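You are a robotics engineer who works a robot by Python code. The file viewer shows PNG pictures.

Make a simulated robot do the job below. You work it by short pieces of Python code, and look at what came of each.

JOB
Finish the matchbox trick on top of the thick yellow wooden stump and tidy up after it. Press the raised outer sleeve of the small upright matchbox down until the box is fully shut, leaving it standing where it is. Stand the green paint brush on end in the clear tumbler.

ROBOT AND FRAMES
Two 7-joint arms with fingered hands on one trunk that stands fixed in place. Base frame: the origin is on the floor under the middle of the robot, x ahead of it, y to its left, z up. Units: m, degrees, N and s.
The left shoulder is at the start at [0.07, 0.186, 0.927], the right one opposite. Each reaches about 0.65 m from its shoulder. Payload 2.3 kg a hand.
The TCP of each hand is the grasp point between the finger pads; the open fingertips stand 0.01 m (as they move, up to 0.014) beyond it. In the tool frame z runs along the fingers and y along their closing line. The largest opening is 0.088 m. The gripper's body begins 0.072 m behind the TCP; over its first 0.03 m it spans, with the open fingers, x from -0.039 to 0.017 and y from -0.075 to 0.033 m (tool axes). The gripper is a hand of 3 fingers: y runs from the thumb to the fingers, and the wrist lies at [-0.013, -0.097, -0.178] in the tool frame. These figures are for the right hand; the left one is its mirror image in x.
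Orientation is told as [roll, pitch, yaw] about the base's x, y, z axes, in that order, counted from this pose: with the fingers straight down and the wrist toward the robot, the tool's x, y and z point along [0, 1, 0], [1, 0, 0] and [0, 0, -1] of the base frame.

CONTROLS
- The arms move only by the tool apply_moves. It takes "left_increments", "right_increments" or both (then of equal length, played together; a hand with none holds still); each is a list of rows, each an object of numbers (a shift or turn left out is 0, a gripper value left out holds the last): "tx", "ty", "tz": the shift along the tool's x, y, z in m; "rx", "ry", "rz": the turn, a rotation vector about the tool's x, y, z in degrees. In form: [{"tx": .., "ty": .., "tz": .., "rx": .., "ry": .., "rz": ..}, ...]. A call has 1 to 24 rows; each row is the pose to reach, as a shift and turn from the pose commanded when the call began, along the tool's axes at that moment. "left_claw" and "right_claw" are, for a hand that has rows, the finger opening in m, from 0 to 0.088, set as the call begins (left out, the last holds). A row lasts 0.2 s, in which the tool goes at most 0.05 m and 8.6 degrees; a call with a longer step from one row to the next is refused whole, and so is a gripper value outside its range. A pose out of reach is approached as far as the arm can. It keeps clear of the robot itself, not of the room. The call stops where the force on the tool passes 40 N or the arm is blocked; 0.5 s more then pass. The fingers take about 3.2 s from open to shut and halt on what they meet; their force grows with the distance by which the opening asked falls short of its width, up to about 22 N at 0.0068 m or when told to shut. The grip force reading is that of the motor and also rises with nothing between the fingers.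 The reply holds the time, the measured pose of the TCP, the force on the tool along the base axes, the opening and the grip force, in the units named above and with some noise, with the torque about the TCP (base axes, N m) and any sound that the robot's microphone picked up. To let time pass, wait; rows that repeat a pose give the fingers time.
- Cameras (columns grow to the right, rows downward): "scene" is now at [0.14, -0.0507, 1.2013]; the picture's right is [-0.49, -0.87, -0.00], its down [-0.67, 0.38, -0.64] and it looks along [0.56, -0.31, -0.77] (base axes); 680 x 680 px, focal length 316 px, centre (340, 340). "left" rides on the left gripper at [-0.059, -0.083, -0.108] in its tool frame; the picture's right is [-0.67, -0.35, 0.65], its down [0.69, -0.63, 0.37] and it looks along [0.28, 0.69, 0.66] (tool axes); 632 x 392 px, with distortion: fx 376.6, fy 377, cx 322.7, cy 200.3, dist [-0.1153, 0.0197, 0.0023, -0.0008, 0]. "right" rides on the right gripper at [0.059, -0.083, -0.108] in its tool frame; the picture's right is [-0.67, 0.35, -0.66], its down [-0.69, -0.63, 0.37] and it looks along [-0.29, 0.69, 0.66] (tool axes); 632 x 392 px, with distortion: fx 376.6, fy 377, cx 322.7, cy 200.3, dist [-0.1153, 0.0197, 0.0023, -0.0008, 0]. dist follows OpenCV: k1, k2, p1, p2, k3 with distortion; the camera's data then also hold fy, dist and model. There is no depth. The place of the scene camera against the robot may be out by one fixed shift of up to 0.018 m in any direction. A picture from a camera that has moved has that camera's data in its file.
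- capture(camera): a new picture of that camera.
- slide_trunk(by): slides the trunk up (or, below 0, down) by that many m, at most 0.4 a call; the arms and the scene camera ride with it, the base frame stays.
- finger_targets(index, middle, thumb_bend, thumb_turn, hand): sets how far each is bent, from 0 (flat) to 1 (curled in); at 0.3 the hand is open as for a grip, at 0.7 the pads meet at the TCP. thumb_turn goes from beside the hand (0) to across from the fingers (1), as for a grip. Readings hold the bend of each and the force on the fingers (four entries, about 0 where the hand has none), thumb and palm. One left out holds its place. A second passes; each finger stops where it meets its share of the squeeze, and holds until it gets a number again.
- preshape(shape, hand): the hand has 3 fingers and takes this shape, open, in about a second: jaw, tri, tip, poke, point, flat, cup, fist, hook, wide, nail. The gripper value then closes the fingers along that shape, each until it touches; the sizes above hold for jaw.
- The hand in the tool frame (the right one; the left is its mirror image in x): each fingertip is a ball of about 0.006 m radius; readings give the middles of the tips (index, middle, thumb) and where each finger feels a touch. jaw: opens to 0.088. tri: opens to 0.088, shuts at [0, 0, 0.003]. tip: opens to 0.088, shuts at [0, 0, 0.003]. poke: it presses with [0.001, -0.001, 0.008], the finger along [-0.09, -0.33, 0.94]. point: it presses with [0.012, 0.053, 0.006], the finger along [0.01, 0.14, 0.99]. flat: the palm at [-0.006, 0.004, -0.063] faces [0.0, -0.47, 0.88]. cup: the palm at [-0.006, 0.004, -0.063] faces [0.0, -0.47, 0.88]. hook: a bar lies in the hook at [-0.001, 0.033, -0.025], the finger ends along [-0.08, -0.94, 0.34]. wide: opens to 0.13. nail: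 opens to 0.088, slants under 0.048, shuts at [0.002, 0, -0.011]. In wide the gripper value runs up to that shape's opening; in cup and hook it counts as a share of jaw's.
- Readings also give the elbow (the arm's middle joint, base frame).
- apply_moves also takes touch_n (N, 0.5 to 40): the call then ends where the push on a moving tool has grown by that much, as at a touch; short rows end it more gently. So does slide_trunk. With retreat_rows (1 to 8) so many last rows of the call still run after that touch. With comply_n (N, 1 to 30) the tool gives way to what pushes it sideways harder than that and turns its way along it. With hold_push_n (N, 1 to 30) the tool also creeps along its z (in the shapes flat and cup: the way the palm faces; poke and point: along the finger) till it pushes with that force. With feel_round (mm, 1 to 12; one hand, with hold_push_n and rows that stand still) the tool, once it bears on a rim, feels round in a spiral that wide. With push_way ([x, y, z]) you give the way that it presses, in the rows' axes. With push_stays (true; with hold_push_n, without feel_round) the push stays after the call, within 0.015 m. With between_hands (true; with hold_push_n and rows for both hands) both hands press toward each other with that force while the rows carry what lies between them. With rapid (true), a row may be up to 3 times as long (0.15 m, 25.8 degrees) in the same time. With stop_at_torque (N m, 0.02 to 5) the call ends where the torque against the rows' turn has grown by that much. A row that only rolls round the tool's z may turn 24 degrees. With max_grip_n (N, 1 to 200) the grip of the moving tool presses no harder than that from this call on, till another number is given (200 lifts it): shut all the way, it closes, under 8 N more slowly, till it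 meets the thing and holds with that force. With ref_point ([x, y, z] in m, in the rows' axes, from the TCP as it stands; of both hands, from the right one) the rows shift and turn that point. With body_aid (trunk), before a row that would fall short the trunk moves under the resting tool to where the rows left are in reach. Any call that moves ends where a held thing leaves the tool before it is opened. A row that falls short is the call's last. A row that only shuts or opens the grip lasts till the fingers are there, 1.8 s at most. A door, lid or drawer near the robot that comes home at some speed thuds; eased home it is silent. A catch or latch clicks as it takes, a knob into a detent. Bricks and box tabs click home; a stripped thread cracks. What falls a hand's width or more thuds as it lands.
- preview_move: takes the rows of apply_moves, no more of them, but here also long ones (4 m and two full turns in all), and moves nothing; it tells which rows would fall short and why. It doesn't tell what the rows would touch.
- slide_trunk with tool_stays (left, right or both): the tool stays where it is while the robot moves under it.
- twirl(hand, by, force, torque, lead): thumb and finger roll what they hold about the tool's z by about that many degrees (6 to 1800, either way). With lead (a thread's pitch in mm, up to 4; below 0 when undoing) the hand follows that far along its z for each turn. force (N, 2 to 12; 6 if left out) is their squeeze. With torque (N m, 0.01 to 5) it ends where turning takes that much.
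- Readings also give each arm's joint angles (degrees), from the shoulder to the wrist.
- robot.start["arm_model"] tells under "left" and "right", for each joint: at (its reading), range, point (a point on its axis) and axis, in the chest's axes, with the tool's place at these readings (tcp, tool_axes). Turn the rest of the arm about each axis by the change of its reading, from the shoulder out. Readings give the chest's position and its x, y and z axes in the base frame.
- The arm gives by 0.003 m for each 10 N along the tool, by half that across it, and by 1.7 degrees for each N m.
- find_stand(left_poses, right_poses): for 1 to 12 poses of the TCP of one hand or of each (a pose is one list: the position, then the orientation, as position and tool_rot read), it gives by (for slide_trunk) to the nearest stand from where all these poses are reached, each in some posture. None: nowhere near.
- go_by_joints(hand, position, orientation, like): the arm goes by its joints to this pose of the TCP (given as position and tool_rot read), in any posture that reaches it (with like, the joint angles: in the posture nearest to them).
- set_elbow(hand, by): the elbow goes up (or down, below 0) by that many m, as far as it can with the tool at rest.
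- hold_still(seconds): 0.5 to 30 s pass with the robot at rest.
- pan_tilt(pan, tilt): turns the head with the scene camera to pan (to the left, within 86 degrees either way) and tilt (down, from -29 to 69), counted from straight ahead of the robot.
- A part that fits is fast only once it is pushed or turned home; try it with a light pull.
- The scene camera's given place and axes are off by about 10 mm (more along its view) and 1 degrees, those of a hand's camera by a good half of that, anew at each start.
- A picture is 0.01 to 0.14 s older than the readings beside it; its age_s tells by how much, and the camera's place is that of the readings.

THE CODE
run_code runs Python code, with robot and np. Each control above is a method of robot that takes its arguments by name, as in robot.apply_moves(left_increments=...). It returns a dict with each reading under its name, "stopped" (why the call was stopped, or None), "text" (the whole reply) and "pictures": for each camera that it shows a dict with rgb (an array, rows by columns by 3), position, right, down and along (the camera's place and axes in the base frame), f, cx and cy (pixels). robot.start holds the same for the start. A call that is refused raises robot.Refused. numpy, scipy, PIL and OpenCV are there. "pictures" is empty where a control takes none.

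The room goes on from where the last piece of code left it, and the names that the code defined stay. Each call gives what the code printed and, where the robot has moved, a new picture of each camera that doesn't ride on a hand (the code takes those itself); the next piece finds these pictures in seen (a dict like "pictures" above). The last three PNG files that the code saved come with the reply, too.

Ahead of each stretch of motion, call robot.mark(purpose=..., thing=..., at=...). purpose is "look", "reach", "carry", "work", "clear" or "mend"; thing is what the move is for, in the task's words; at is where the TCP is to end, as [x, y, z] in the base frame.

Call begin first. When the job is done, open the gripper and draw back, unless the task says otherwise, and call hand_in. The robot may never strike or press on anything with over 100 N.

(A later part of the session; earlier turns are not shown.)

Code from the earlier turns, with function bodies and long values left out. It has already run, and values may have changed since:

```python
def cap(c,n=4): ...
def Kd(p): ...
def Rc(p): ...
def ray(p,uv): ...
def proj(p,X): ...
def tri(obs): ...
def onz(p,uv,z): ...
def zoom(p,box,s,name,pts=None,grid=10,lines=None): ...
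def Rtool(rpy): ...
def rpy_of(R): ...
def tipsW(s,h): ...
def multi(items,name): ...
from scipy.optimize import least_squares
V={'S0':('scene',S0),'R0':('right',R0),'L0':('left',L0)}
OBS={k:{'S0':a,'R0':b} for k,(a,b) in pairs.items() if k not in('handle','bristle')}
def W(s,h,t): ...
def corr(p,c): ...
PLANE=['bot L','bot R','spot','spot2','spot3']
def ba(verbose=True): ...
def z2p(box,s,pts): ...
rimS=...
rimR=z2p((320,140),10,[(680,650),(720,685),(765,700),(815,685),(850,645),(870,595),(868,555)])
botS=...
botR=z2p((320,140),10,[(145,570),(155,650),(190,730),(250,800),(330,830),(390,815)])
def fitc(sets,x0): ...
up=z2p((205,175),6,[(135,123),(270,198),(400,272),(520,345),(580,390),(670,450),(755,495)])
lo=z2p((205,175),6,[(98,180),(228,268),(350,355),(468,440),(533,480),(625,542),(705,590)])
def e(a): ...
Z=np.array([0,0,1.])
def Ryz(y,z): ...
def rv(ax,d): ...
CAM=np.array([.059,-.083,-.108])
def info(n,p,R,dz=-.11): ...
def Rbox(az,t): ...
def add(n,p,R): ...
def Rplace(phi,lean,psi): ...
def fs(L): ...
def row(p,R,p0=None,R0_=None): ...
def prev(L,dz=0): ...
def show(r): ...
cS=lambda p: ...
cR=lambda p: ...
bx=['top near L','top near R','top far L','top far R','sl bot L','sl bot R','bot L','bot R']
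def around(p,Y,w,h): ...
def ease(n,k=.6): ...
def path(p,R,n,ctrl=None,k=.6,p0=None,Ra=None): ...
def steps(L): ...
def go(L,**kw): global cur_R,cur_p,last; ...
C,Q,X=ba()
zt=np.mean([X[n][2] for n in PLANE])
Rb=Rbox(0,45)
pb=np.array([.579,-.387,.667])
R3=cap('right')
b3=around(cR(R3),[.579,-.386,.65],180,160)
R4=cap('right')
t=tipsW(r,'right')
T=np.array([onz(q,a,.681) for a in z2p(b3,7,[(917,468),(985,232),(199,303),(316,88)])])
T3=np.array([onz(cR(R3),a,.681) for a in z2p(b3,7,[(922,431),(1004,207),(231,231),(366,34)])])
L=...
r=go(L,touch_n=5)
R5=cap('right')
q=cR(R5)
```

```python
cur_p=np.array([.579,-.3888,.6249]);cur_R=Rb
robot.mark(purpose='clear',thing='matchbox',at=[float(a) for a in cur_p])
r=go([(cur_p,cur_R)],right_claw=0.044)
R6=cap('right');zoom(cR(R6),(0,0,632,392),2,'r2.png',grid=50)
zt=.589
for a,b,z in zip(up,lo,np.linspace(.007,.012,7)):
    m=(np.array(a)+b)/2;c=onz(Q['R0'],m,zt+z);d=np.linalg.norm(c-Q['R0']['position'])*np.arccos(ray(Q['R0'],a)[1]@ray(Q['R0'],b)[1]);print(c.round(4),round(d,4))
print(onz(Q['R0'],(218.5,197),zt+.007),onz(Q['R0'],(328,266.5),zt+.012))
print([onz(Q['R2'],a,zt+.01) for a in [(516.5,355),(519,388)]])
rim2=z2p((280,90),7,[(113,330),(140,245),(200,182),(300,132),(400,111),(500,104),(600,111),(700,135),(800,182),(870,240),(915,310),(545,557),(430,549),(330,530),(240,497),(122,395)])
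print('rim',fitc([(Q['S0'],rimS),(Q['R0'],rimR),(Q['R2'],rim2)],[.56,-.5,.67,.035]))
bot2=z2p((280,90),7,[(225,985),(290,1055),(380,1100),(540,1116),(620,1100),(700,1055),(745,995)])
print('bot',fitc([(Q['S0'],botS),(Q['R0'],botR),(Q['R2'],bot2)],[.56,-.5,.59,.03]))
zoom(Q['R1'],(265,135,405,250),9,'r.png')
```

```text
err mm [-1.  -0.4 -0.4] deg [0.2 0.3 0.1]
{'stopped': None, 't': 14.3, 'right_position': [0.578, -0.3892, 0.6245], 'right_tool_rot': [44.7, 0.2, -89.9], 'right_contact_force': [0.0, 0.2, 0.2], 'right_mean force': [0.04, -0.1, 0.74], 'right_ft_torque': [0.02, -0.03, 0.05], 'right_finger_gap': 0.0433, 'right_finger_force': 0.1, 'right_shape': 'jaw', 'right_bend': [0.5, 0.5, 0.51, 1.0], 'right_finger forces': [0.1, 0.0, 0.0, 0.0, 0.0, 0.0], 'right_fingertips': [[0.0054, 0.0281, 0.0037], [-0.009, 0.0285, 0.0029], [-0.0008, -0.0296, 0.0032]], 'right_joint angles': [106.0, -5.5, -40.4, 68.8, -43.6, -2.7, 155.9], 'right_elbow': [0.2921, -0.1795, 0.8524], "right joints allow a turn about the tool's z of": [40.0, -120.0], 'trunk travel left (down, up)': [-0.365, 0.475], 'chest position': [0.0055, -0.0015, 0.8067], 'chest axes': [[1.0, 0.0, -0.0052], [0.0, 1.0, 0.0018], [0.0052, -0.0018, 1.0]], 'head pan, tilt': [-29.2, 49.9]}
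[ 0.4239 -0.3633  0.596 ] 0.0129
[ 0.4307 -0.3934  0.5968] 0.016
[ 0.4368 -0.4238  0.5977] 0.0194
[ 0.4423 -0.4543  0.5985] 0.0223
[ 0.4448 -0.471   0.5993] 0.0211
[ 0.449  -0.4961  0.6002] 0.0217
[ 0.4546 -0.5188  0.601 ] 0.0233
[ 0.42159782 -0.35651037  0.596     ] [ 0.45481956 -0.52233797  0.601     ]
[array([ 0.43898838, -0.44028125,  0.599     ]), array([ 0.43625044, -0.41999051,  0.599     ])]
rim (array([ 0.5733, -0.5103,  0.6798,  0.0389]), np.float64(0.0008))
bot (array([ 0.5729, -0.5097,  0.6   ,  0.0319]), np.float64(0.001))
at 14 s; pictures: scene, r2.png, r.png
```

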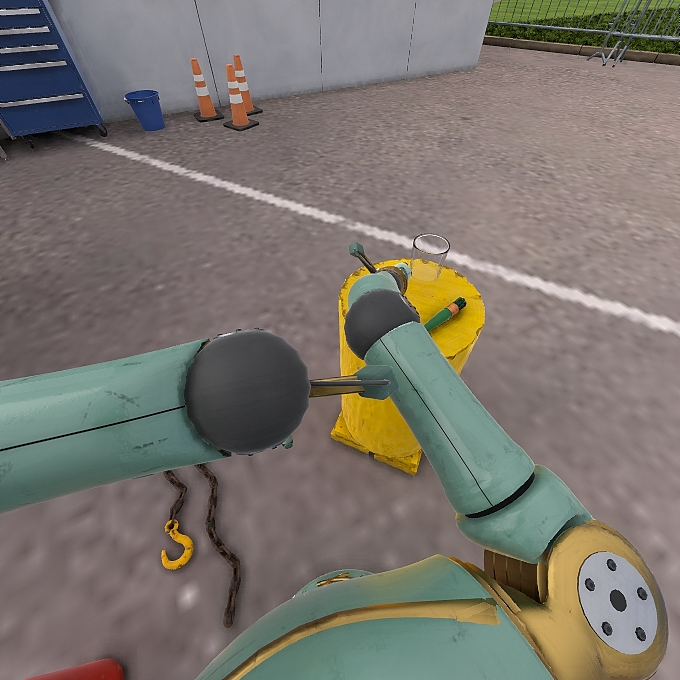

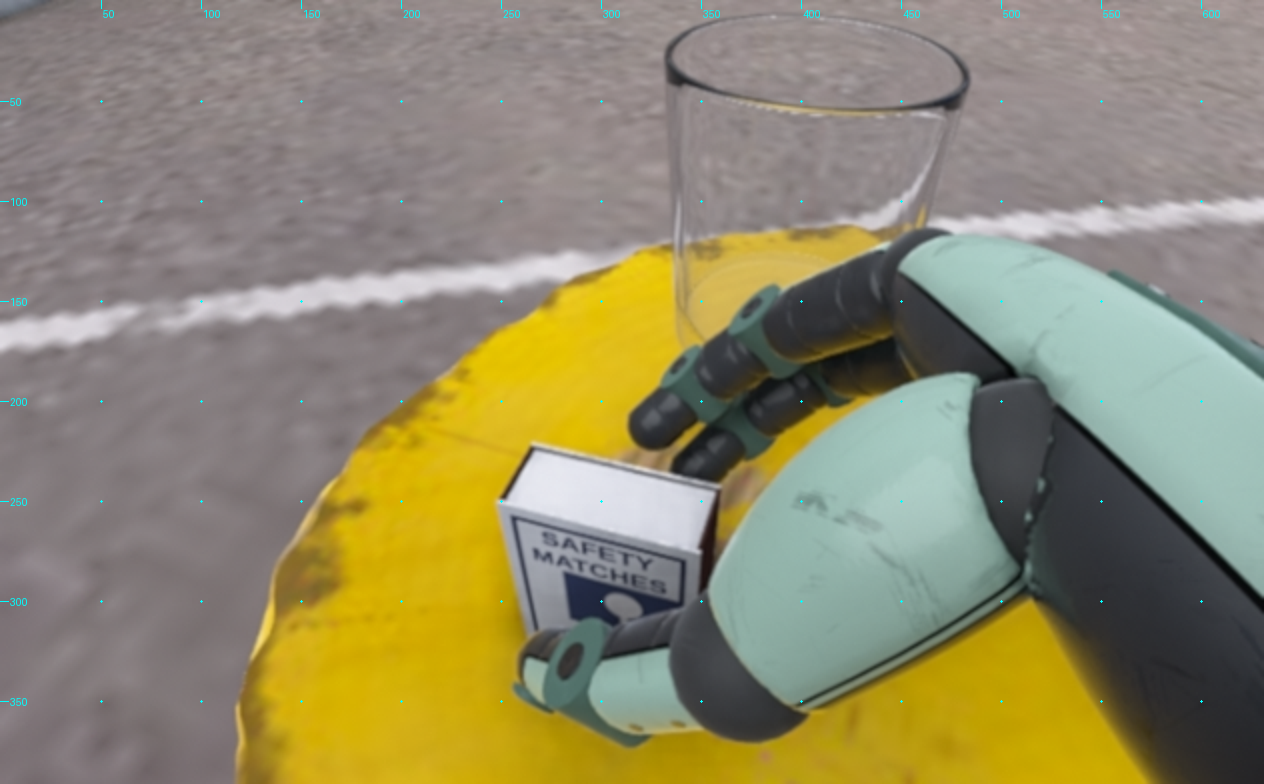

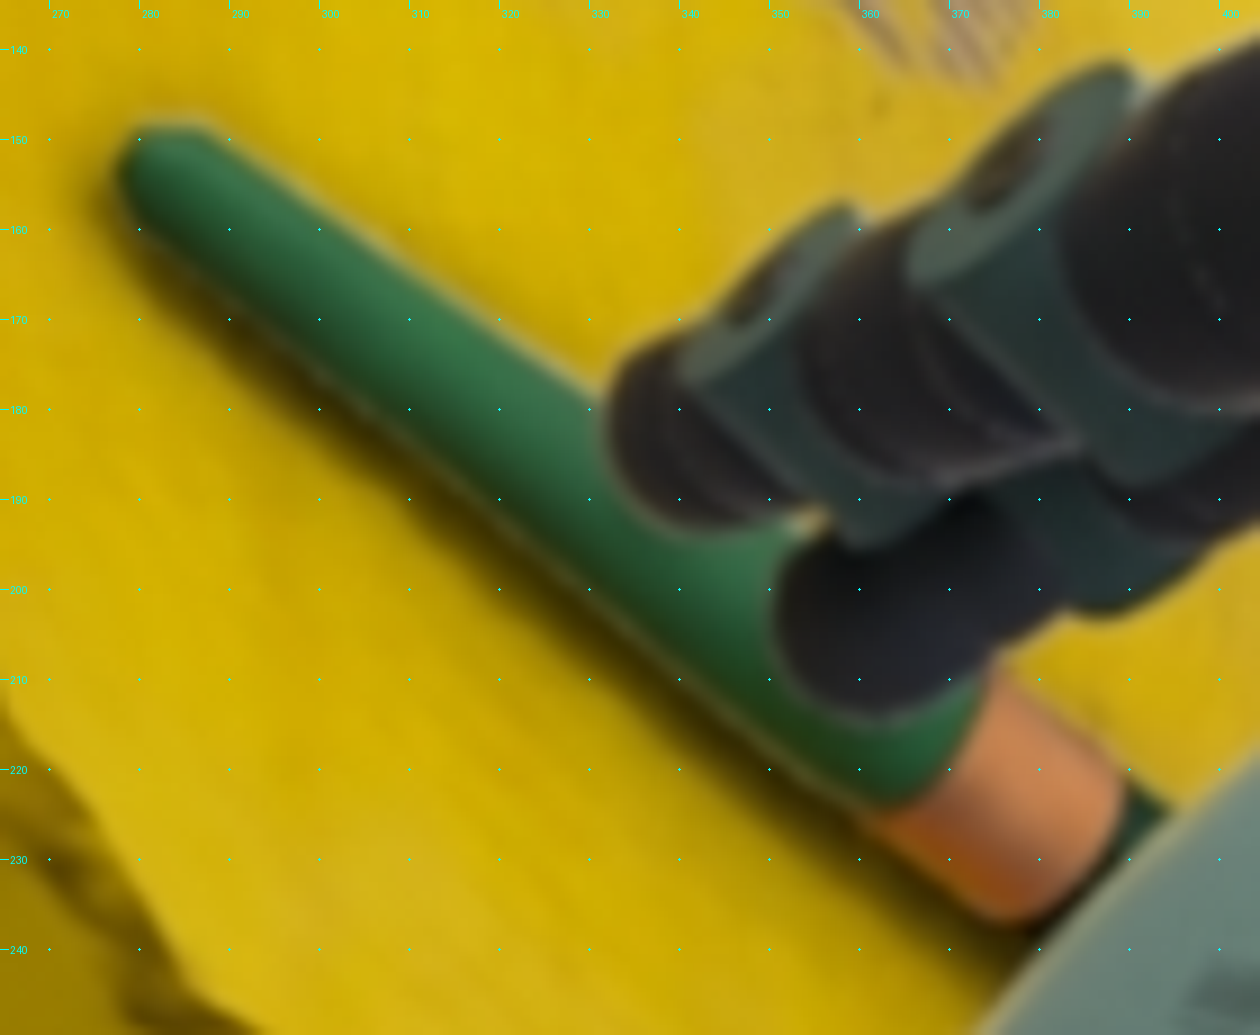

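```python
tc=np.array([.573,-.510,.600])
Rg=Ryz(e(11.3),-Z)@rv([1,0,0],-5)@rv([0,1,0],-3);pg=np.array([.447,-.482,.6025])
hand=np.array([[x,y,z] for x in(-.02,0,.016) for y,z in[(-.037,.009),(.036,.009),(-.045,-.03),(.055,-.03),(.05,-.06),(-.05,-.07),(.035,-.1),(-.075,-.1)]]+[list(CAM+[.02,0,0])])
def clr(L):
    a=b=c=9
    for p,R in L:
        H=p+hand@R.T
        a=min(a,np.hypot(np.maximum(np.linalg.norm(H[:,:2]-tc[:2],axis=1)-.04,0),np.maximum(H[:,2]-.68,0)).min())
        b=min(b,np.linalg.norm(np.maximum(np.abs(H-[.579,-.385,.614])-[.019,.009,.027],0),axis=1).min())
        c=min(c,H[:,2].min()-zt)
    return np.round([a,b,c],4)
back=[(cur_p-d*Rb[:,2],Rb) for d in(.008,.022,.038)]
pre=pg-.042*Rg[:,2]
L=back+path(pre,Rg,16,ctrl=[cur_p-.11*Rb[:,2],pg-.10*Rg[:,2]],k=.4,p0=back[-1][0],Ra=Rb)
print(steps(L),clr(L));pv=prev(L+[(pg,Rg)]);print(pv)
assert 'every row' in pv and steps(L)[1]<8.5
robot.mark(purpose='reach',thing='green paint brush',at=[float(a) for a in pre])
r=go(L);r7=r
R7=cap('right');q=cR(R7);S7=cap('scene')
A=np.array([.4216,-.3565,.596]);B=np.array([.4548,-.5223,.601])
zoom(q,(0,0,632,392),2,'r2.png',pts=list(tipsW(r,'right'))+[pg],lines=[np.linspace(A,B,10)],grid=50)
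```

```text
(np.float64(0.015999999999999945), np.float64(8.029834299786842)) [0.0269 0.0242 0.0211]
every row is in reach
right fingertips at the last pose, as now bent (base frame): [[0.472, -0.471, 0.601], [0.474, -0.485, 0.602], [0.417, -0.487, 0.597]]
err mm [-2.9 -1.  -1. ] deg [ 0.37  0.18 -0.27]
{'stopped': None, 't': 19.2, 'right_position': [0.4401, -0.4816, 0.6433], 'right_tool_rot': [-2.6, -4.9, 11.0], 'right_contact_force': [0.7, -0.2, 0.4], 'right_ft_torque': [-0.01, -0.03, 0.01], 'right_finger_gap': 0.0437, 'right_finger_force': 0.0, 'right_shape': 'jaw', 'right_bend': [0.5, 0.5, 0.51, 1.0], 'right_finger forces': [0.0, 0.0, 0.1, 0.0, 0.0, 0.1], 'right_fingertips': [[0.0054, 0.0281, 0.0037], [-0.009, 0.0285, 0.0029], [-0.0008, -0.0296, 0.0032]], 'right_joint angles': [114.1, 29.4, -58.7, 56.7, -88.5, 68.1, 79.3], 'right_elbow': [0.2485, -0.3173, 0.8735], "right joints allow a turn about the tool's z of": [70.0, -10.0], 'trunk travel left (down, up)': [-0.365, 0.475], 'chest position': [0.0026, -0.0022, 0.808], 'chest axes': [[1.0, 0.0, -0.0045], [0.0, 1.0, 0.0033], [0.0045, -0.0033, 1.0]], 'head pan, tilt': [-29.2, 49.9]}
at 19 s; pictures: scene, r2.png
```

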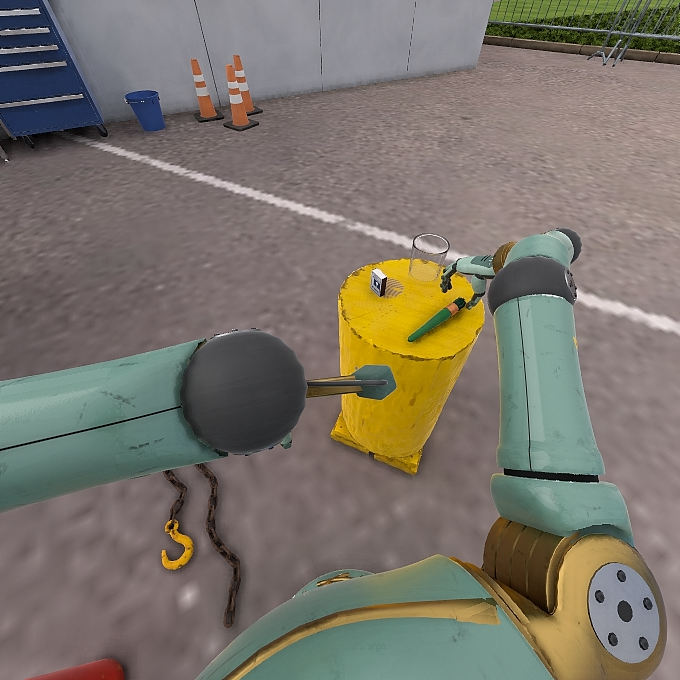

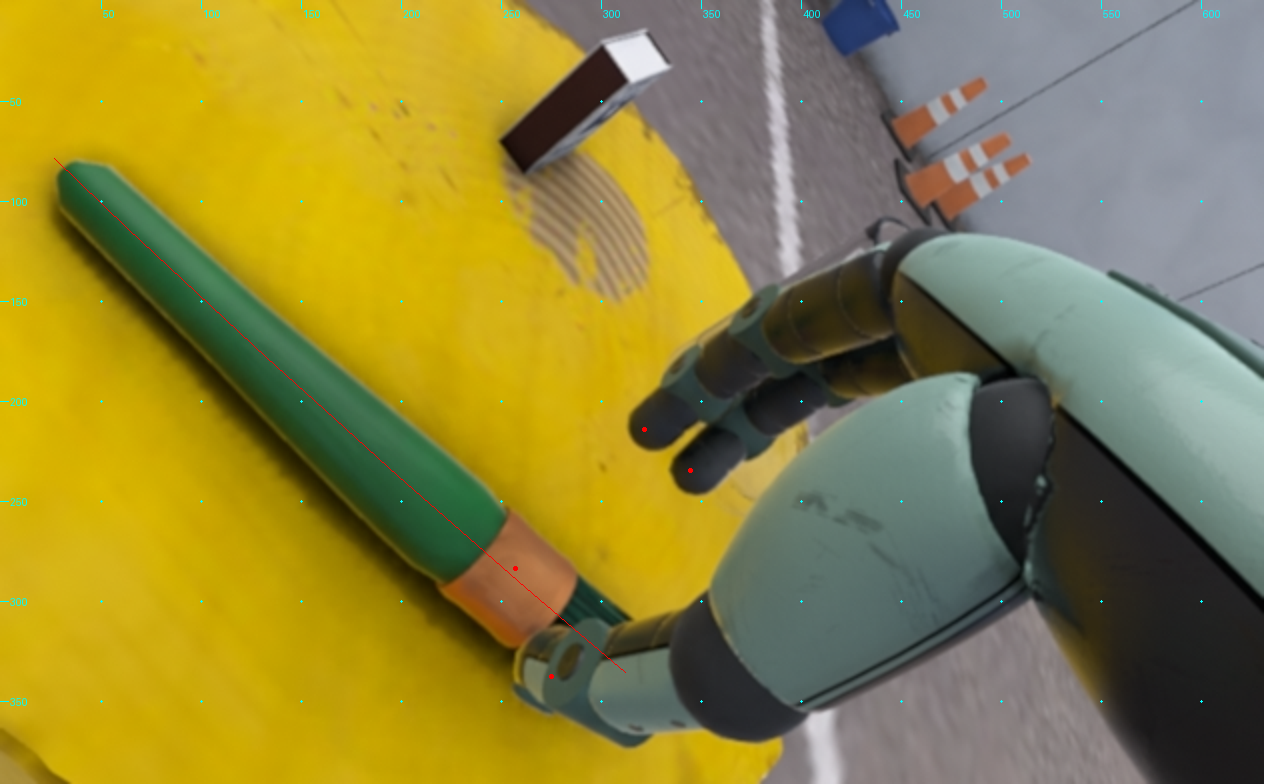

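```python
b7=(170,0,350,130)
zoom(q,b7,7,'a.png',pts=[X['spot3']])
zoom(q,(200,170,340,330),7,'b.png',pts=[X['spot'],X['spot2']])
zoom(q,(430,30,530,130),9,'c.png',pts=[X[n] for n in X if 'cone' in n])
```

```text
at 19 s; pictures: a.png, b.png, c.png
```

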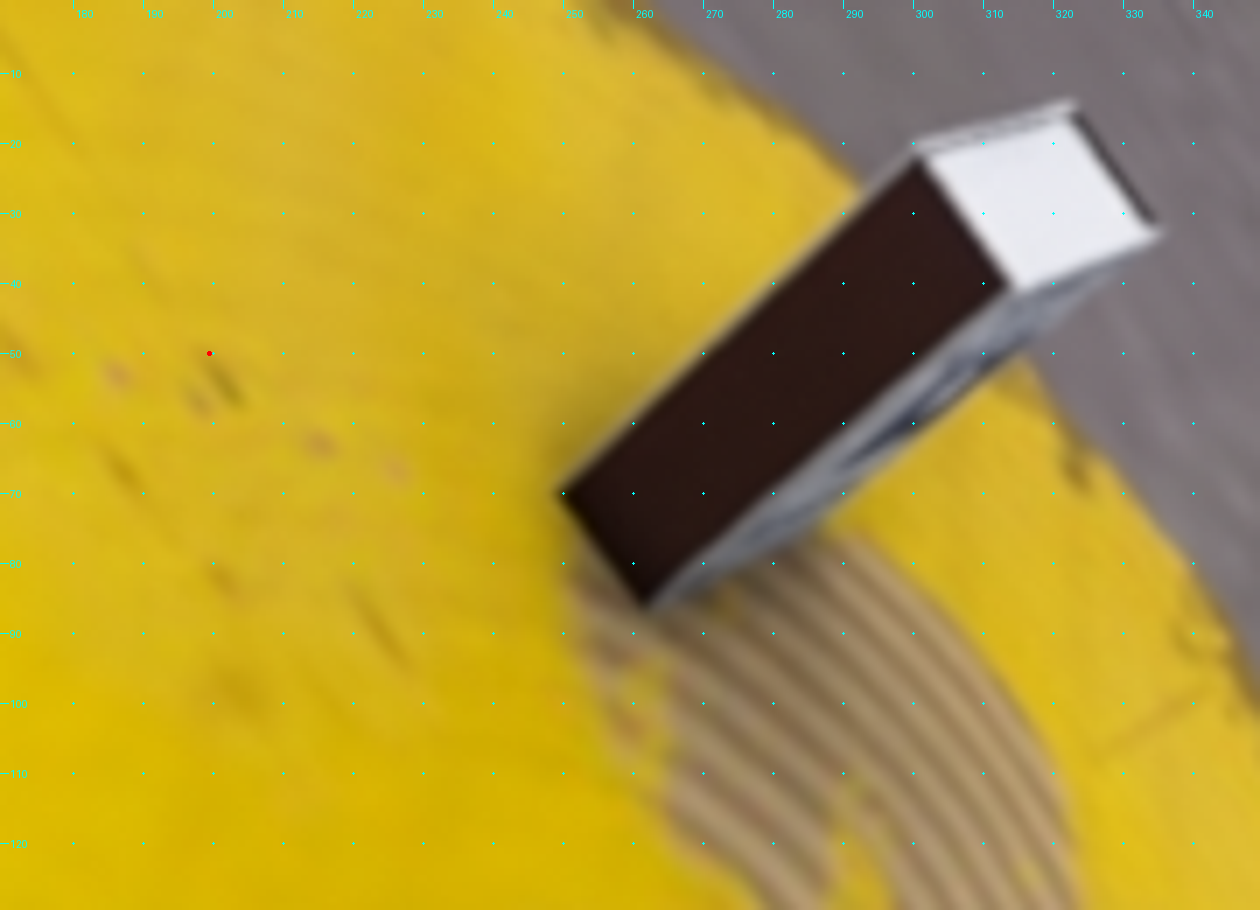

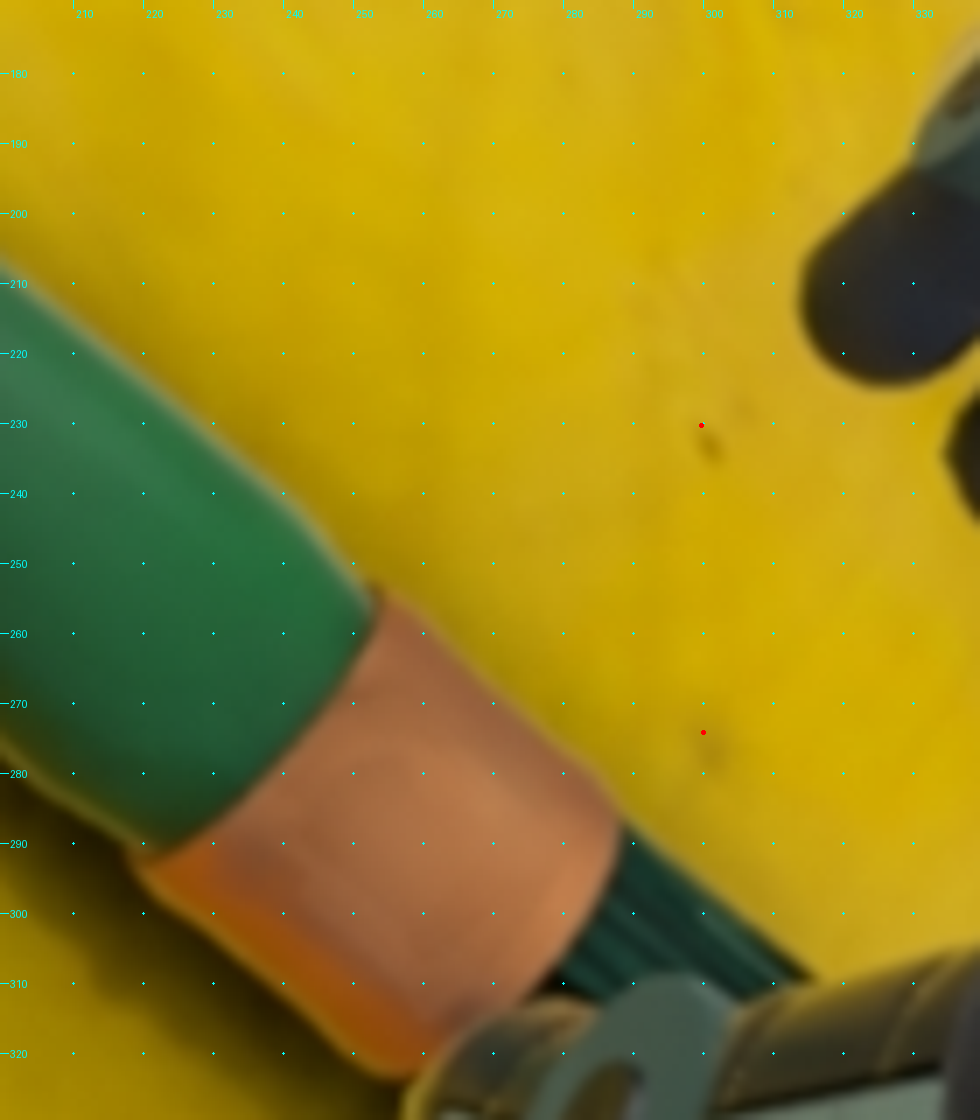

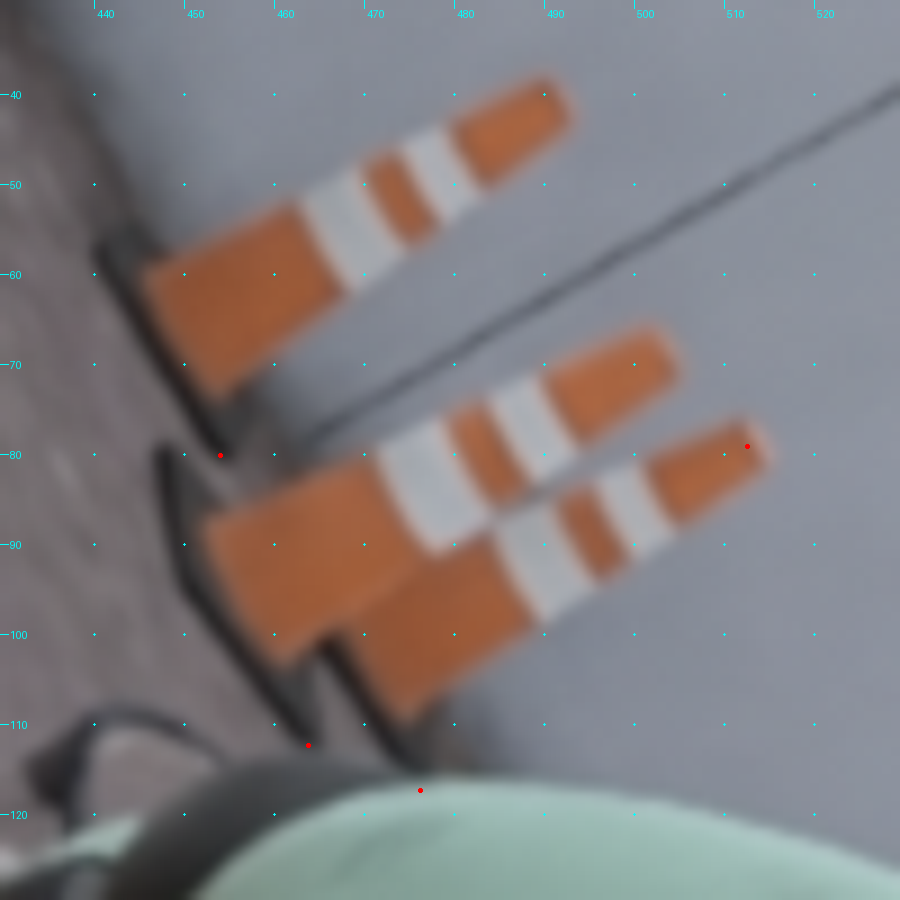

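```python
V['R7']=('right',R7);V['R3']=('right',R3)
OBS['spot3']['R7']=(200,54.5);OBS['spot']['R7']=(301,233.3);OBS['spot2']['R7']=(301,276.5)
OBS['cone1']['R7']=(514,78.5);OBS['cone2']['R7']=(464.6,112.2);OBS['cone4']['R7']=(454.8,80)
for n,a in {'top near L':(922,431),'top near R':(1004,207),'top far L':(231,231),'top far R':(366,34)}.items(): OBS[n]['R3']=z2p(b3,7,[a])[0]
C,Q,X=ba(False);print(C['right']);print({n:X[n].round(4) for n in PLANE+bx[:4]})
zt=np.mean([X[n][2] for n in PLANE])
# brush axis + radius profile from silhouettes
sil=[('R0',up+lo),('R7',[(55.5,83),(100,122.5),(150,164.5),(200,206.5),(240,240),(256,255),(284,281),(30,104),(75,152),(125,203.5),(175,253),(200,276),(220,296),(248,319)]),
('R1',z2p((265,135),9,[(215,125),(400,250),(590,380),(145,230),(400,432),(650,640),(800,762),(1010,672),(1110,752),(870,835),(970,910)])),('R2',[(498,340),(535,340),(501,385),(537,385)])]
ks=np.array([0,.04,.08,.105,.115,.14,.17])
def f(x):
    a=np.array([x[0],-.3565,x[1]]);b=np.array([x[2],-.5223,x[3]]);u=(b-a)/np.linalg.norm(b-a);r=[]
    for v,Ls in sil:
        for uv in Ls:
            o,d=ray(Q[v],uv);n=np.cross(u,d);s=np.linalg.lstsq(np.stack([u,-d],1),o-a,rcond=None)[0][0]
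            r.append(abs((o-a)@n)/np.linalg.norm(n)-np.interp(s,ks,x[4:]))
    return np.array(r)*1000
s=least_squares(f,[.4216,.596,.4548,.601]+[.01]*7,loss='soft_l1',f_scale=.4);print(s.x.round(4),s.fun.round(1))
A=np.array([s.x[0],-.3565,s.x[1]]);B=np.array([s.x[2],-.5223,s.x[3]]);ub=(B-A)/np.linalg.norm(B-A)
for v,uv in[('R7',(31,83)),('R0',(218.5,197)),('R7',(253.5,253)),('R7',(218,292)),('R7',(288,286.5)),('R7',(252,323)),('R0',(328,266.5))]:
    o,d=ray(Q[v],uv);ss=np.linalg.lstsq(np.stack([ub,-d],1),o-A,rcond=None)[0][0];print(v,uv,round(ss,4),(A+ss*ub).round(4))
print('rim',fitc([(Q['S0'],rimS),(Q['R0'],rimR),(Q['R2'],rim2)],[.56,-.5,.67,.035]))
print('bot',fitc([(Q['S0'],botS),(Q['R0'],botR),(Q['R2'],bot2)],[.56,-.5,.59,.03]))
```

```text
[ 0.00143296 -0.00104987  0.00239976 -0.01090795 -0.0024579  -0.00226614]
{'bot L': array([ 0.5629, -0.38  ,  0.5875]), 'bot R': array([ 0.5633, -0.3941,  0.5874]), 'spot': array([ 0.5078, -0.4858,  0.5874]), 'spot2': array([ 0.4859, -0.5029,  0.5874]), 'spot3': array([ 0.5301, -0.3598,  0.5871]), 'top near L': array([ 0.5617, -0.3803,  0.6797]), 'top near R': array([ 0.5617, -0.3944,  0.6805]), 'top far L': array([ 0.5984, -0.3796,  0.6804]), 'top far R': array([ 0.5975, -0.3939,  0.6814])}
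[0.4241 0.594  0.4524 0.6029 0.0062 0.0082 0.0104 0.0114 0.0119 0.0117
 0.0113] [-0.7  0.1  0.4  0.1 -1.6 -1.6  0.6  0.6 -0.3 -0.5 -0.3 -1.2 -0.3 -0.4
 -0.2 -0.4 -0.1  0.   0.2 -0.3 -0.3  0.1  0.4  0.5  0.6  0.4  0.8  0.8
  0.2  0.3  0.2 -0.2 -0.8 -0.8 -0.7  0.2  0.1  0.9  1.2 -0.2  0.1  1.
 -0.6]
R7 (31, 83) -0.0004 [ 0.4241 -0.3561  0.594 ]
R0 (218.5, 197) 0.0002 [ 0.4242 -0.3567  0.594 ]
R7 (253.5, 253) 0.1155 [ 0.4435 -0.4702  0.6001]
R7 (218, 292) 0.1152 [ 0.4435 -0.4699  0.6001]
R7 (288, 286.5) 0.1392 [ 0.4475 -0.4936  0.6013]
R7 (252, 323) 0.1372 [ 0.4471 -0.4915  0.6012]
R0 (328, 266.5) 0.1674 [ 0.4522 -0.5213  0.6028]
rim (array([ 0.5735, -0.5111,  0.6789,  0.0389]), np.float64(0.0008))
bot (array([ 0.5733, -0.5108,  0.5984,  0.032 ]), np.float64(0.001))
at 19 s; pictures: none, as the robot has not moved
```

```python
Rg=Ryz(e(10.2),-Z)@rv([1,0,0],-5)@rv([0,1,0],-3)
off=np.array(r7['right_position'])-cur_p
want=np.array([.4454,-.4803,.602])+.001*e(10)
pg=want-off;print(pg)
L=path(pg,Rg,5)
robot.mark(purpose='reach',thing='green paint brush',at=[float(a) for a in want])
r=go(L,touch_n=4);r8=r
R8=cap('right');q=cR(R8);print(tipsW(r,'right'))
zoom(q,(0,0,632,392),2,'r2.png',pts=list(tipsW(r,'right')),lines=[np.linspace(A,B,10)],grid=50)
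```

```text
[ 0.44926944 -0.47908714  0.60298284]
err mm [-2.1  0.6 -0.6] deg [0.37 0.17 0.33]
{'stopped': None, 't': 21.3, 'right_position': [0.4472, -0.4785, 0.6024], 'right_tool_rot': [-2.6, -4.9, 10.5], 'right_contact_force': [-0.4, 0.6, 0.3], 'right_ft_torque': [0.02, 0.0, -0.01], 'right_finger_gap': 0.0437, 'right_finger_force': 0.1, 'right_shape': 'jaw', 'right_bend': [0.5, 0.5, 0.51, 1.0], 'right_finger forces': [0.0, 0.1, 0.1, 0.0, 0.0, 0.0], 'right_fingertips': [[0.0054, 0.0281, 0.0037], [-0.009, 0.0285, 0.0029], [-0.0008, -0.0296, 0.0032]], 'right_joint angles': [106.8, 30.9, -53.4, 54.1, -84.9, 64.1, 77.1], 'right_elbow': [0.2506, -0.321, 0.8481], "right joints allow a turn about the tool's z of": [60.0, -10.0], 'trunk travel left (down, up)': [-0.365, 0.475], 'chest position': [0.0027, -0.0022, 0.808], 'chest axes': [[1.0, 0.0, -0.0046], [0.0, 1.0, 0.0033], [0.0046, -0.0033, 1.0]], 'head pan, tilt': [-29.2, 49.9]}
[[ 0.47410702 -0.46819747  0.60087347]
 [ 0.47699178 -0.48225606  0.60235473]
 [ 0.41863955 -0.48475379  0.59672279]]
at 21 s; pictures: scene, r2.png
```

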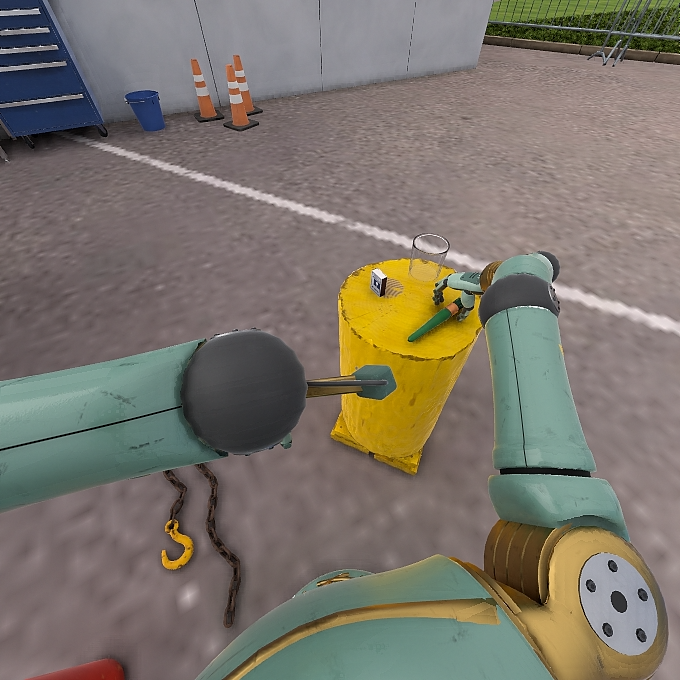

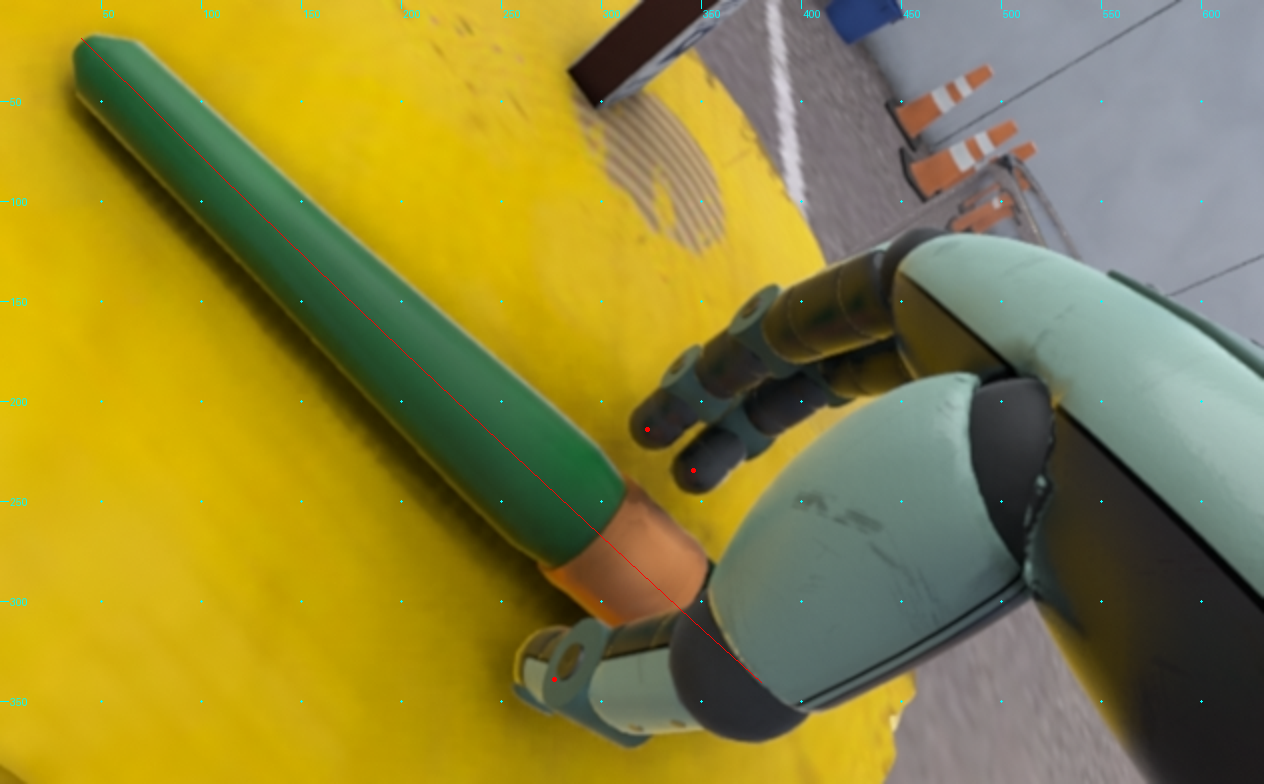

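```python
p=cur_p+np.array([0,-.001,-.0008])
robot.mark(purpose='reach',thing='green paint brush',at=[float(a) for a in want])
r=go([(p,Rg)]*4,right_claw=0.0,max_grip_n=10);r9=r
R9=cap('right');q=cR(R9);print(tipsW(r,'right'))
zoom(q,(0,0,632,392),2,'r2.png',pts=list(tipsW(r,'right')),lines=[np.linspace(A,B,10)],grid=50)
```

```text
err mm [-1.9  0.3 -0.3] deg [0.37 0.17 0.23]
{'stopped': None, 't': 22.6, 'right_position': [0.4474, -0.4798, 0.6019], 'right_tool_rot': [-2.6, -4.9, 10.4], 'right_contact_force': [0.4, -0.4, 0.8], 'right_mean force': [0.06, 0.1, -0.1], 'right_ft_torque': [-0.03, -0.03, 0.03], 'right_finger_gap': 0.0194, 'right_finger_force': 10.0, 'right_shape': 'jaw', 'right_bend': [0.61, 0.61, 0.61, 1.0], 'right_finger forces': [1.7, 1.2, 0.1, 0.0, 2.9, 0.0], 'right_fingertips': [[0.0056, 0.016, 0.0032], [-0.0088, 0.016, 0.0045], [0.0001, -0.0181, 0.0036]], 'right_touch': [[0.0047, 0.0101, 0.0032], [-0.0091, 0.0103, 0.0039], [0.0005, -0.0131, 0.0026]], 'right_joint angles': [106.4, 31.3, -53.3, 53.2, -84.9, 64.1, 77.6], 'right_elbow': [0.2516, -0.3216, 0.8458], "right joints allow a turn about the tool's z of": [60.0, -10.0], 'trunk travel left (down, up)': [-0.365, 0.475], 'chest position': [0.0027, -0.0021, 0.808], 'chest axes': [[1.0, 0.0, -0.0045], [0.0, 1.0, 0.0033], [0.0045, -0.0033, 1.0]], 'head pan, tilt': [-29.2, 49.9]}
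[[ 0.46238588 -0.47150949  0.59982854]
 [ 0.46504755 -0.48570639  0.59918547]
 [ 0.42997639 -0.4830623   0.59676628]]
at 23 s; pictures: scene, r2.png
```

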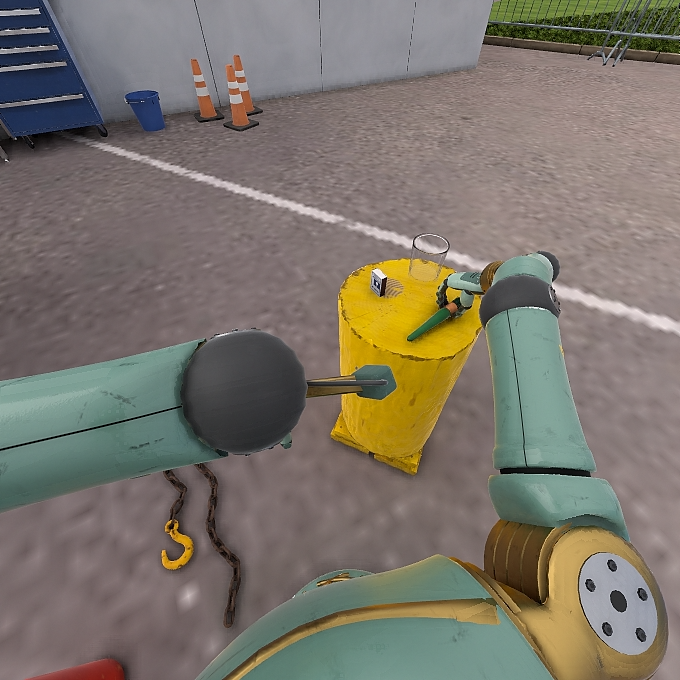

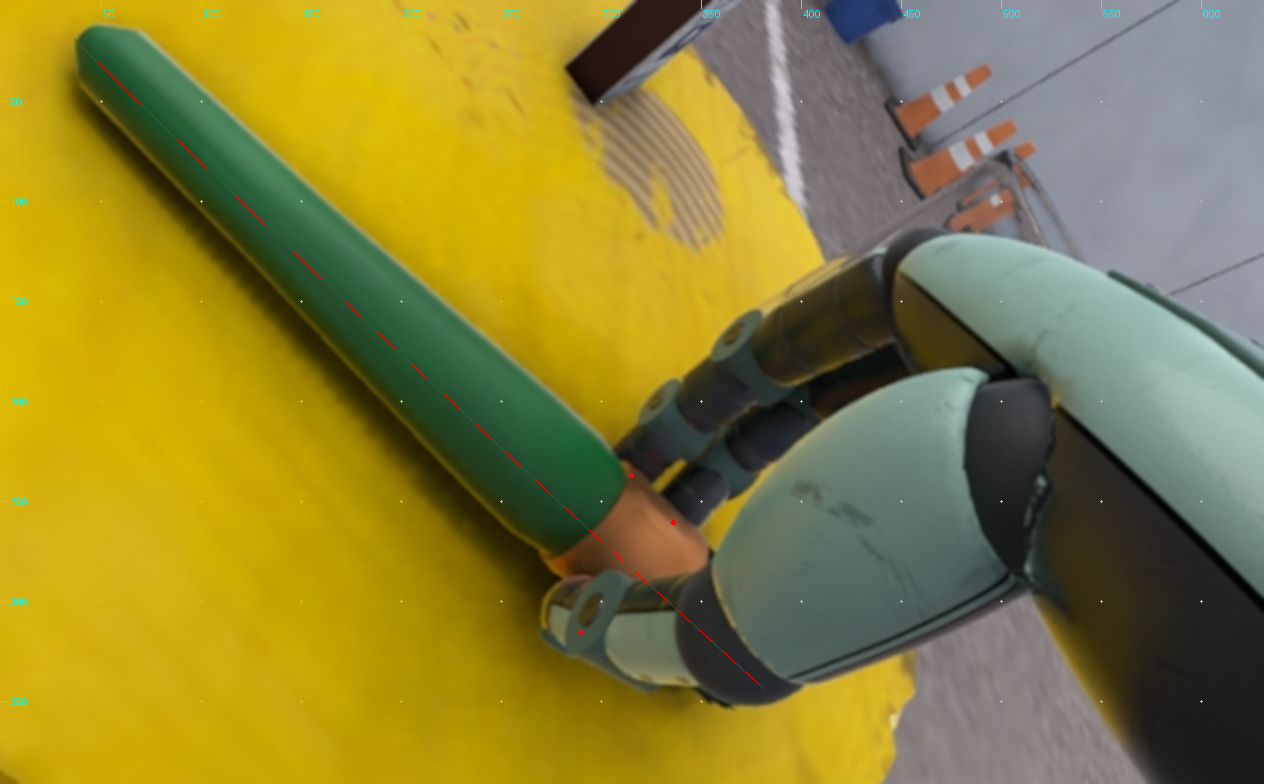

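```python
tc=np.array([.5735,-.511,.598])
tipT=np.array([.125,-.001,.003])
def place(phi,lean,psi,rad,z):
    R,u=Rplace(phi,lean,psi);tip=np.r_[(tc+rad*e(phi))[:2],z];return tip-R@tipT,R
for phi,psi in((-115,45),(-125,50),(-135,55)):
    a=place(phi,29,psi,.004,.697);b=place(phi,29,psi,-.022,.598);info('pre',*a,-.12);info('end',*b,-.12);print(prev([(cur_p+.04*Z,cur_R),a,b]))
L=[(cur_p+d*Z,cur_R) for d in(.003,.010,.020,.032)]
robot.mark(purpose='carry',thing='green paint brush',at=[float(a) for a in L[-1][0]])
r=go(L);r10=r
R10=cap('right');q=cR(R10);S10=cap('scene')
def axisW(r): return W(r,'right',np.linspace(tipT,[-.043,-.0015,.003],10))
zoom(q,(0,0,632,392),2,'r2.png',pts=list(tipsW(r,'right')),lines=[axisW(r)],grid=50)
```

```text
pre [ 0.546 -0.567  0.808] [-68.6 -20.   16.2] wrist [ 0.388 -0.445  0.847] d 0.412 cam [ 0.442 -0.47   0.765]
end [ 0.557 -0.543  0.709] [-68.6 -20.   16.2] wrist [ 0.399 -0.421  0.748] d 0.409 cam [ 0.453 -0.446  0.666]
every row is in reach
right fingertips at the last pose, as now bent (base frame): [[0.572, -0.539, 0.708], [0.569, -0.546, 0.72], [0.54, -0.55, 0.701]]
pre [ 0.536 -0.561  0.808] [-70.4 -21.8  11.2] wrist [ 0.39  -0.423  0.838] d 0.4 cam [ 0.444 -0.455  0.759]
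end [ 0.551 -0.54   0.709] [-70.4 -21.8  11.2] wrist [ 0.405 -0.402  0.739] d 0.404 cam [ 0.459 -0.434  0.66 ]
every row is in reach
right fingertips at the last pose, as now bent (base frame): [[0.566, -0.537, 0.709], [0.563, -0.543, 0.721], [0.534, -0.545, 0.701]]
pre [ 0.528 -0.554  0.808] [-72.4 -23.4   6.3] wrist [ 0.395 -0.402  0.83 ] d 0.391 cam [ 0.448 -0.441  0.753]
end [ 0.546 -0.535  0.709] [-72.4 -23.4   6.3] wrist [ 0.414 -0.383  0.731] d 0.403 cam [ 0.467 -0.423  0.654]
every row is in reach
right fingertips at the last pose, as now bent (base frame): [[0.561, -0.534, 0.709], [0.557, -0.54, 0.721], [0.529, -0.539, 0.7]]
err mm [-1.5 -0.2 -1.8] deg [0.37 0.17 0.23]
{'stopped': None, 't': 23.9, 'right_position': [0.4478, -0.4803, 0.6324], 'right_tool_rot': [-2.6, -4.9, 10.4], 'right_contact_force': [-0.8, 0.0, -1.5], 'right_ft_torque': [-0.02, -0.02, 0.02], 'right_finger_gap': 0.0206, 'right_finger_force': 9.8, 'right_shape': 'jaw', 'right_bend': [0.61, 0.61, 0.61, 1.0], 'right_finger forces': [6.5, 3.2, 0.0, 0.0, 9.6, 0.2], 'right_fingertips': [[0.0043, 0.0163, 0.0031], [-0.0103, 0.0161, 0.0026], [-0.0001, -0.016, 0.0018]], 'right_touch': [[0.0046, 0.012, 0.0035], [-0.0101, 0.0126, 0.003], [0.0, -0.0114, 0.0021]], 'right_joint angles': [111.3, 29.8, -57.3, 54.1, -87.4, 66.7, 80.8], 'right_elbow': [0.2496, -0.3145, 0.862], "right joints allow a turn about the tool's z of": [70.0, -10.0], 'trunk travel left (down, up)': [-0.365, 0.475], 'chest position': [0.0027, -0.0021, 0.808], 'chest axes': [[1.0, 0.0, -0.0046], [0.0, 1.0, 0.0033], [0.0046, -0.0033, 1.0]], 'head pan, tilt': [-29.2, 49.9]}
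at 24 s; pictures: scene, r2.png
```

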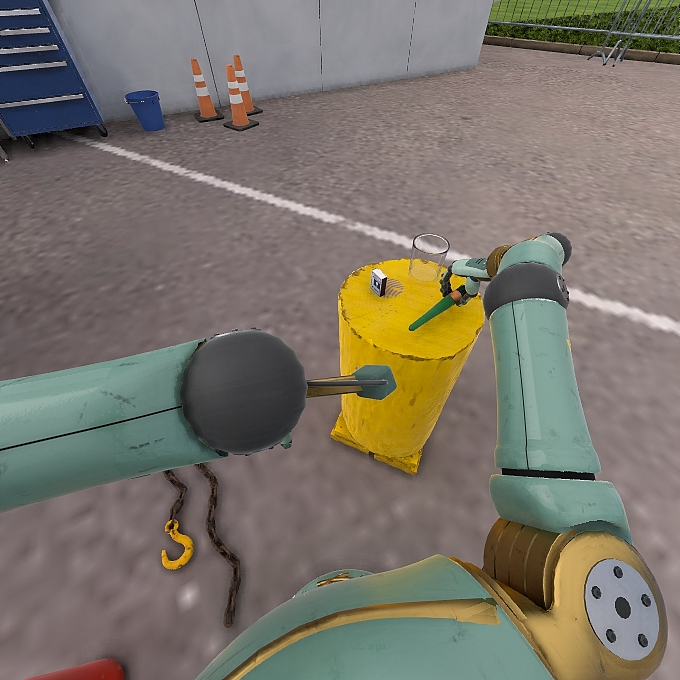

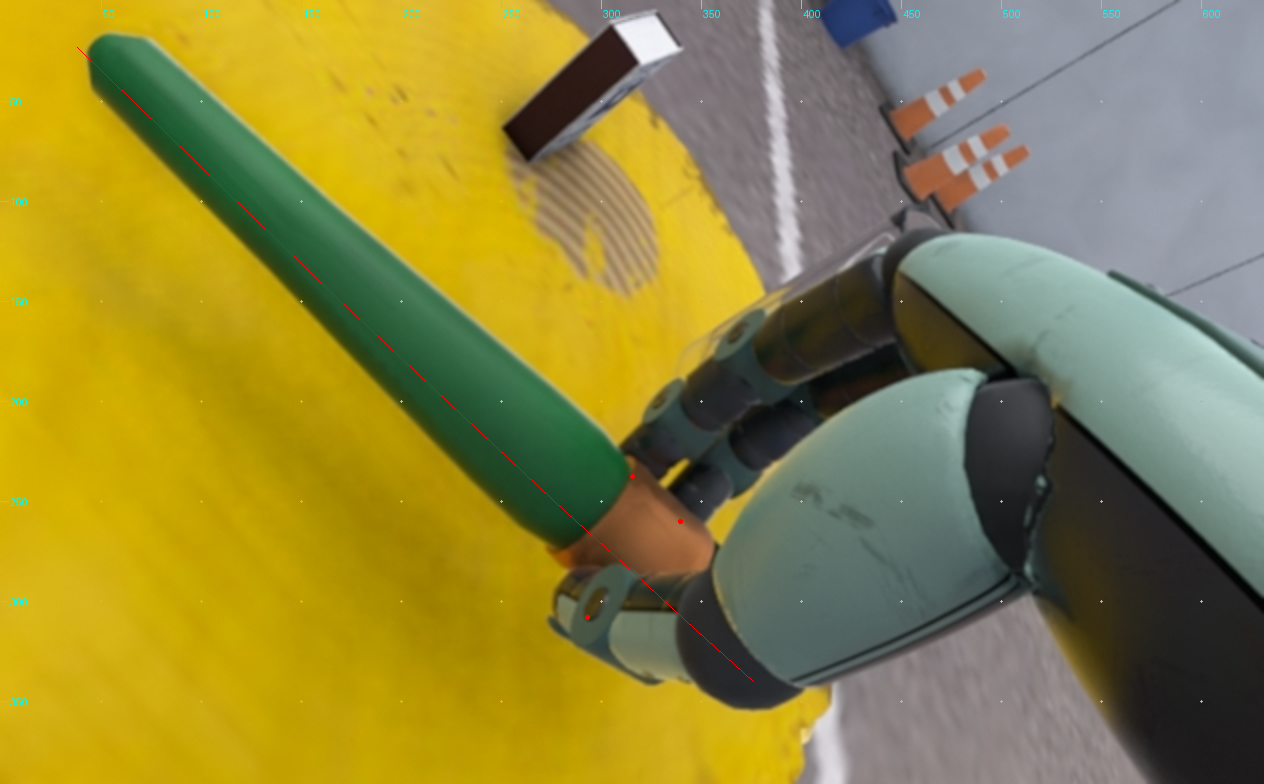

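```python
def toT(r,Y): return (Y-np.array(r['right_position']))@Rtool(r['right_tool_rot'])
o,d=ray(cR(R10),(47,19));oT=toT(r10,o);dT=toT(r10,o+d)-oT
print([(oT+dT*(x-oT[0])/dT[0]).round(4) for x in(.122,.123,.124,.125)])
tipT=oT+dT*(.124-oT[0])/dT[0]
phi,psi=-125,50
pa,Ra=place(phi,29,psi,.002,.699)
L=path(pa,Ra,14,ctrl=[cur_p+[0,.01,.11],pa+[-.055,.05,.012]])
tips=np.array([p+R@tipT for p,R in L]);print(np.c_[np.linalg.norm(tips[:,:2]-tc[:2],axis=1),tips].round(3))
pv=prev(L);print(steps(L),clr(L),pv)
rr=np.linalg.norm(tips[:,:2]-tc[:2],axis=1)
assert 'every row' in pv and tips[rr<.06,2].min()>.692
robot.mark(purpose='carry',thing='green paint brush',at=[float(a) for a in pa])
r=go(L);r11=r
R11=cap('right');q=cR(R11);S11=cap('scene')
circ=lambda rad,z:[np.r_[(tc+rad*e(a))[:2],z] for a in range(0,361,10)]
LN=lambda r:[axisW(r),circ(.0389,.6789),circ(.032,.598)]
zoom(q,(0,0,632,392),2,'r2.png',lines=LN(r),grid=50)
zoom(cS(S11),around(cS(S11),[.573,-.511,.69],130,130),8,'s.png',lines=LN(r))
```

```text
[array([ 0.122 , -0.0015, -0.0023]), array([ 0.123 , -0.0002, -0.0006]), array([0.124, 0.001, 0.001]), array([0.125 , 0.0022, 0.0027])]
[[ 0.21   0.43  -0.357  0.634]
 [ 0.208  0.433 -0.357  0.643]
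 [ 0.204  0.438 -0.359  0.654]
 [ 0.196  0.444 -0.364  0.665]
 [ 0.185  0.453 -0.371  0.677]
 [ 0.169  0.463 -0.383  0.687]
 [ 0.15   0.476 -0.397  0.695]
 [ 0.127  0.491 -0.414  0.701]
 [ 0.103  0.507 -0.433  0.705]
 [ 0.078  0.523 -0.452  0.707]
 [ 0.053  0.538 -0.471  0.706]
 [ 0.031  0.552 -0.488  0.704]
 [ 0.013  0.564 -0.502  0.701]
 [ 0.002  0.572 -0.513  0.699]]
(np.float64(0.022762688237730772), np.float64(6.376361221391467)) [0.0344 0.0936 0.045 ] every row is in reach
right fingertips at the last pose, as now bent (base frame): [[0.551, -0.559, 0.808], [0.547, -0.564, 0.821], [0.521, -0.565, 0.8]]
err mm [-0.5 -0.3 -0. ] deg [0.08 0.02 0.05]
{'stopped': None, 't': 27.3, 'right_position': [0.5362, -0.5615, 0.8074], 'right_tool_rot': [-70.3, -21.8, 11.2], 'right_contact_force': [0.2, 0.1, 0.0], 'right_ft_torque': [0.0, -0.03, 0.05], 'right_finger_gap': 0.0194, 'right_finger_force': 10.1, 'right_shape': 'jaw', 'right_bend': [0.62, 0.61, 0.62, 1.0], 'right_finger forces': [5.7, 3.2, 0.0, 0.1, 9.1, 0.1], 'right_fingertips': [[0.0043, 0.0163, 0.0031], [-0.0103, 0.0161, 0.0026], [0.0003, -0.0162, 0.0028]], 'right_touch': [[0.0058, 0.0112, 0.0029], [-0.0097, 0.0115, 0.0033], [0.0004, -0.0116, 0.0033]], 'right_joint angles': [104.6, 6.3, -76.9, 65.3, -10.6, 31.6, 18.0], 'right_elbow': [0.2888, -0.2331, 0.8581], "right joints allow a turn about the tool's z of": [30.0, -50.0], 'trunk travel left (down, up)': [-0.365, 0.475], 'chest position': [0.0031, -0.0017, 0.808], 'chest axes': [[1.0, 0.0, -0.005], [0.0, 1.0, 0.0027], [0.005, -0.0027, 1.0]], 'head pan, tilt': [-29.2, 49.9]}
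at 27 s; pictures: scene, r2.png, s.png
```

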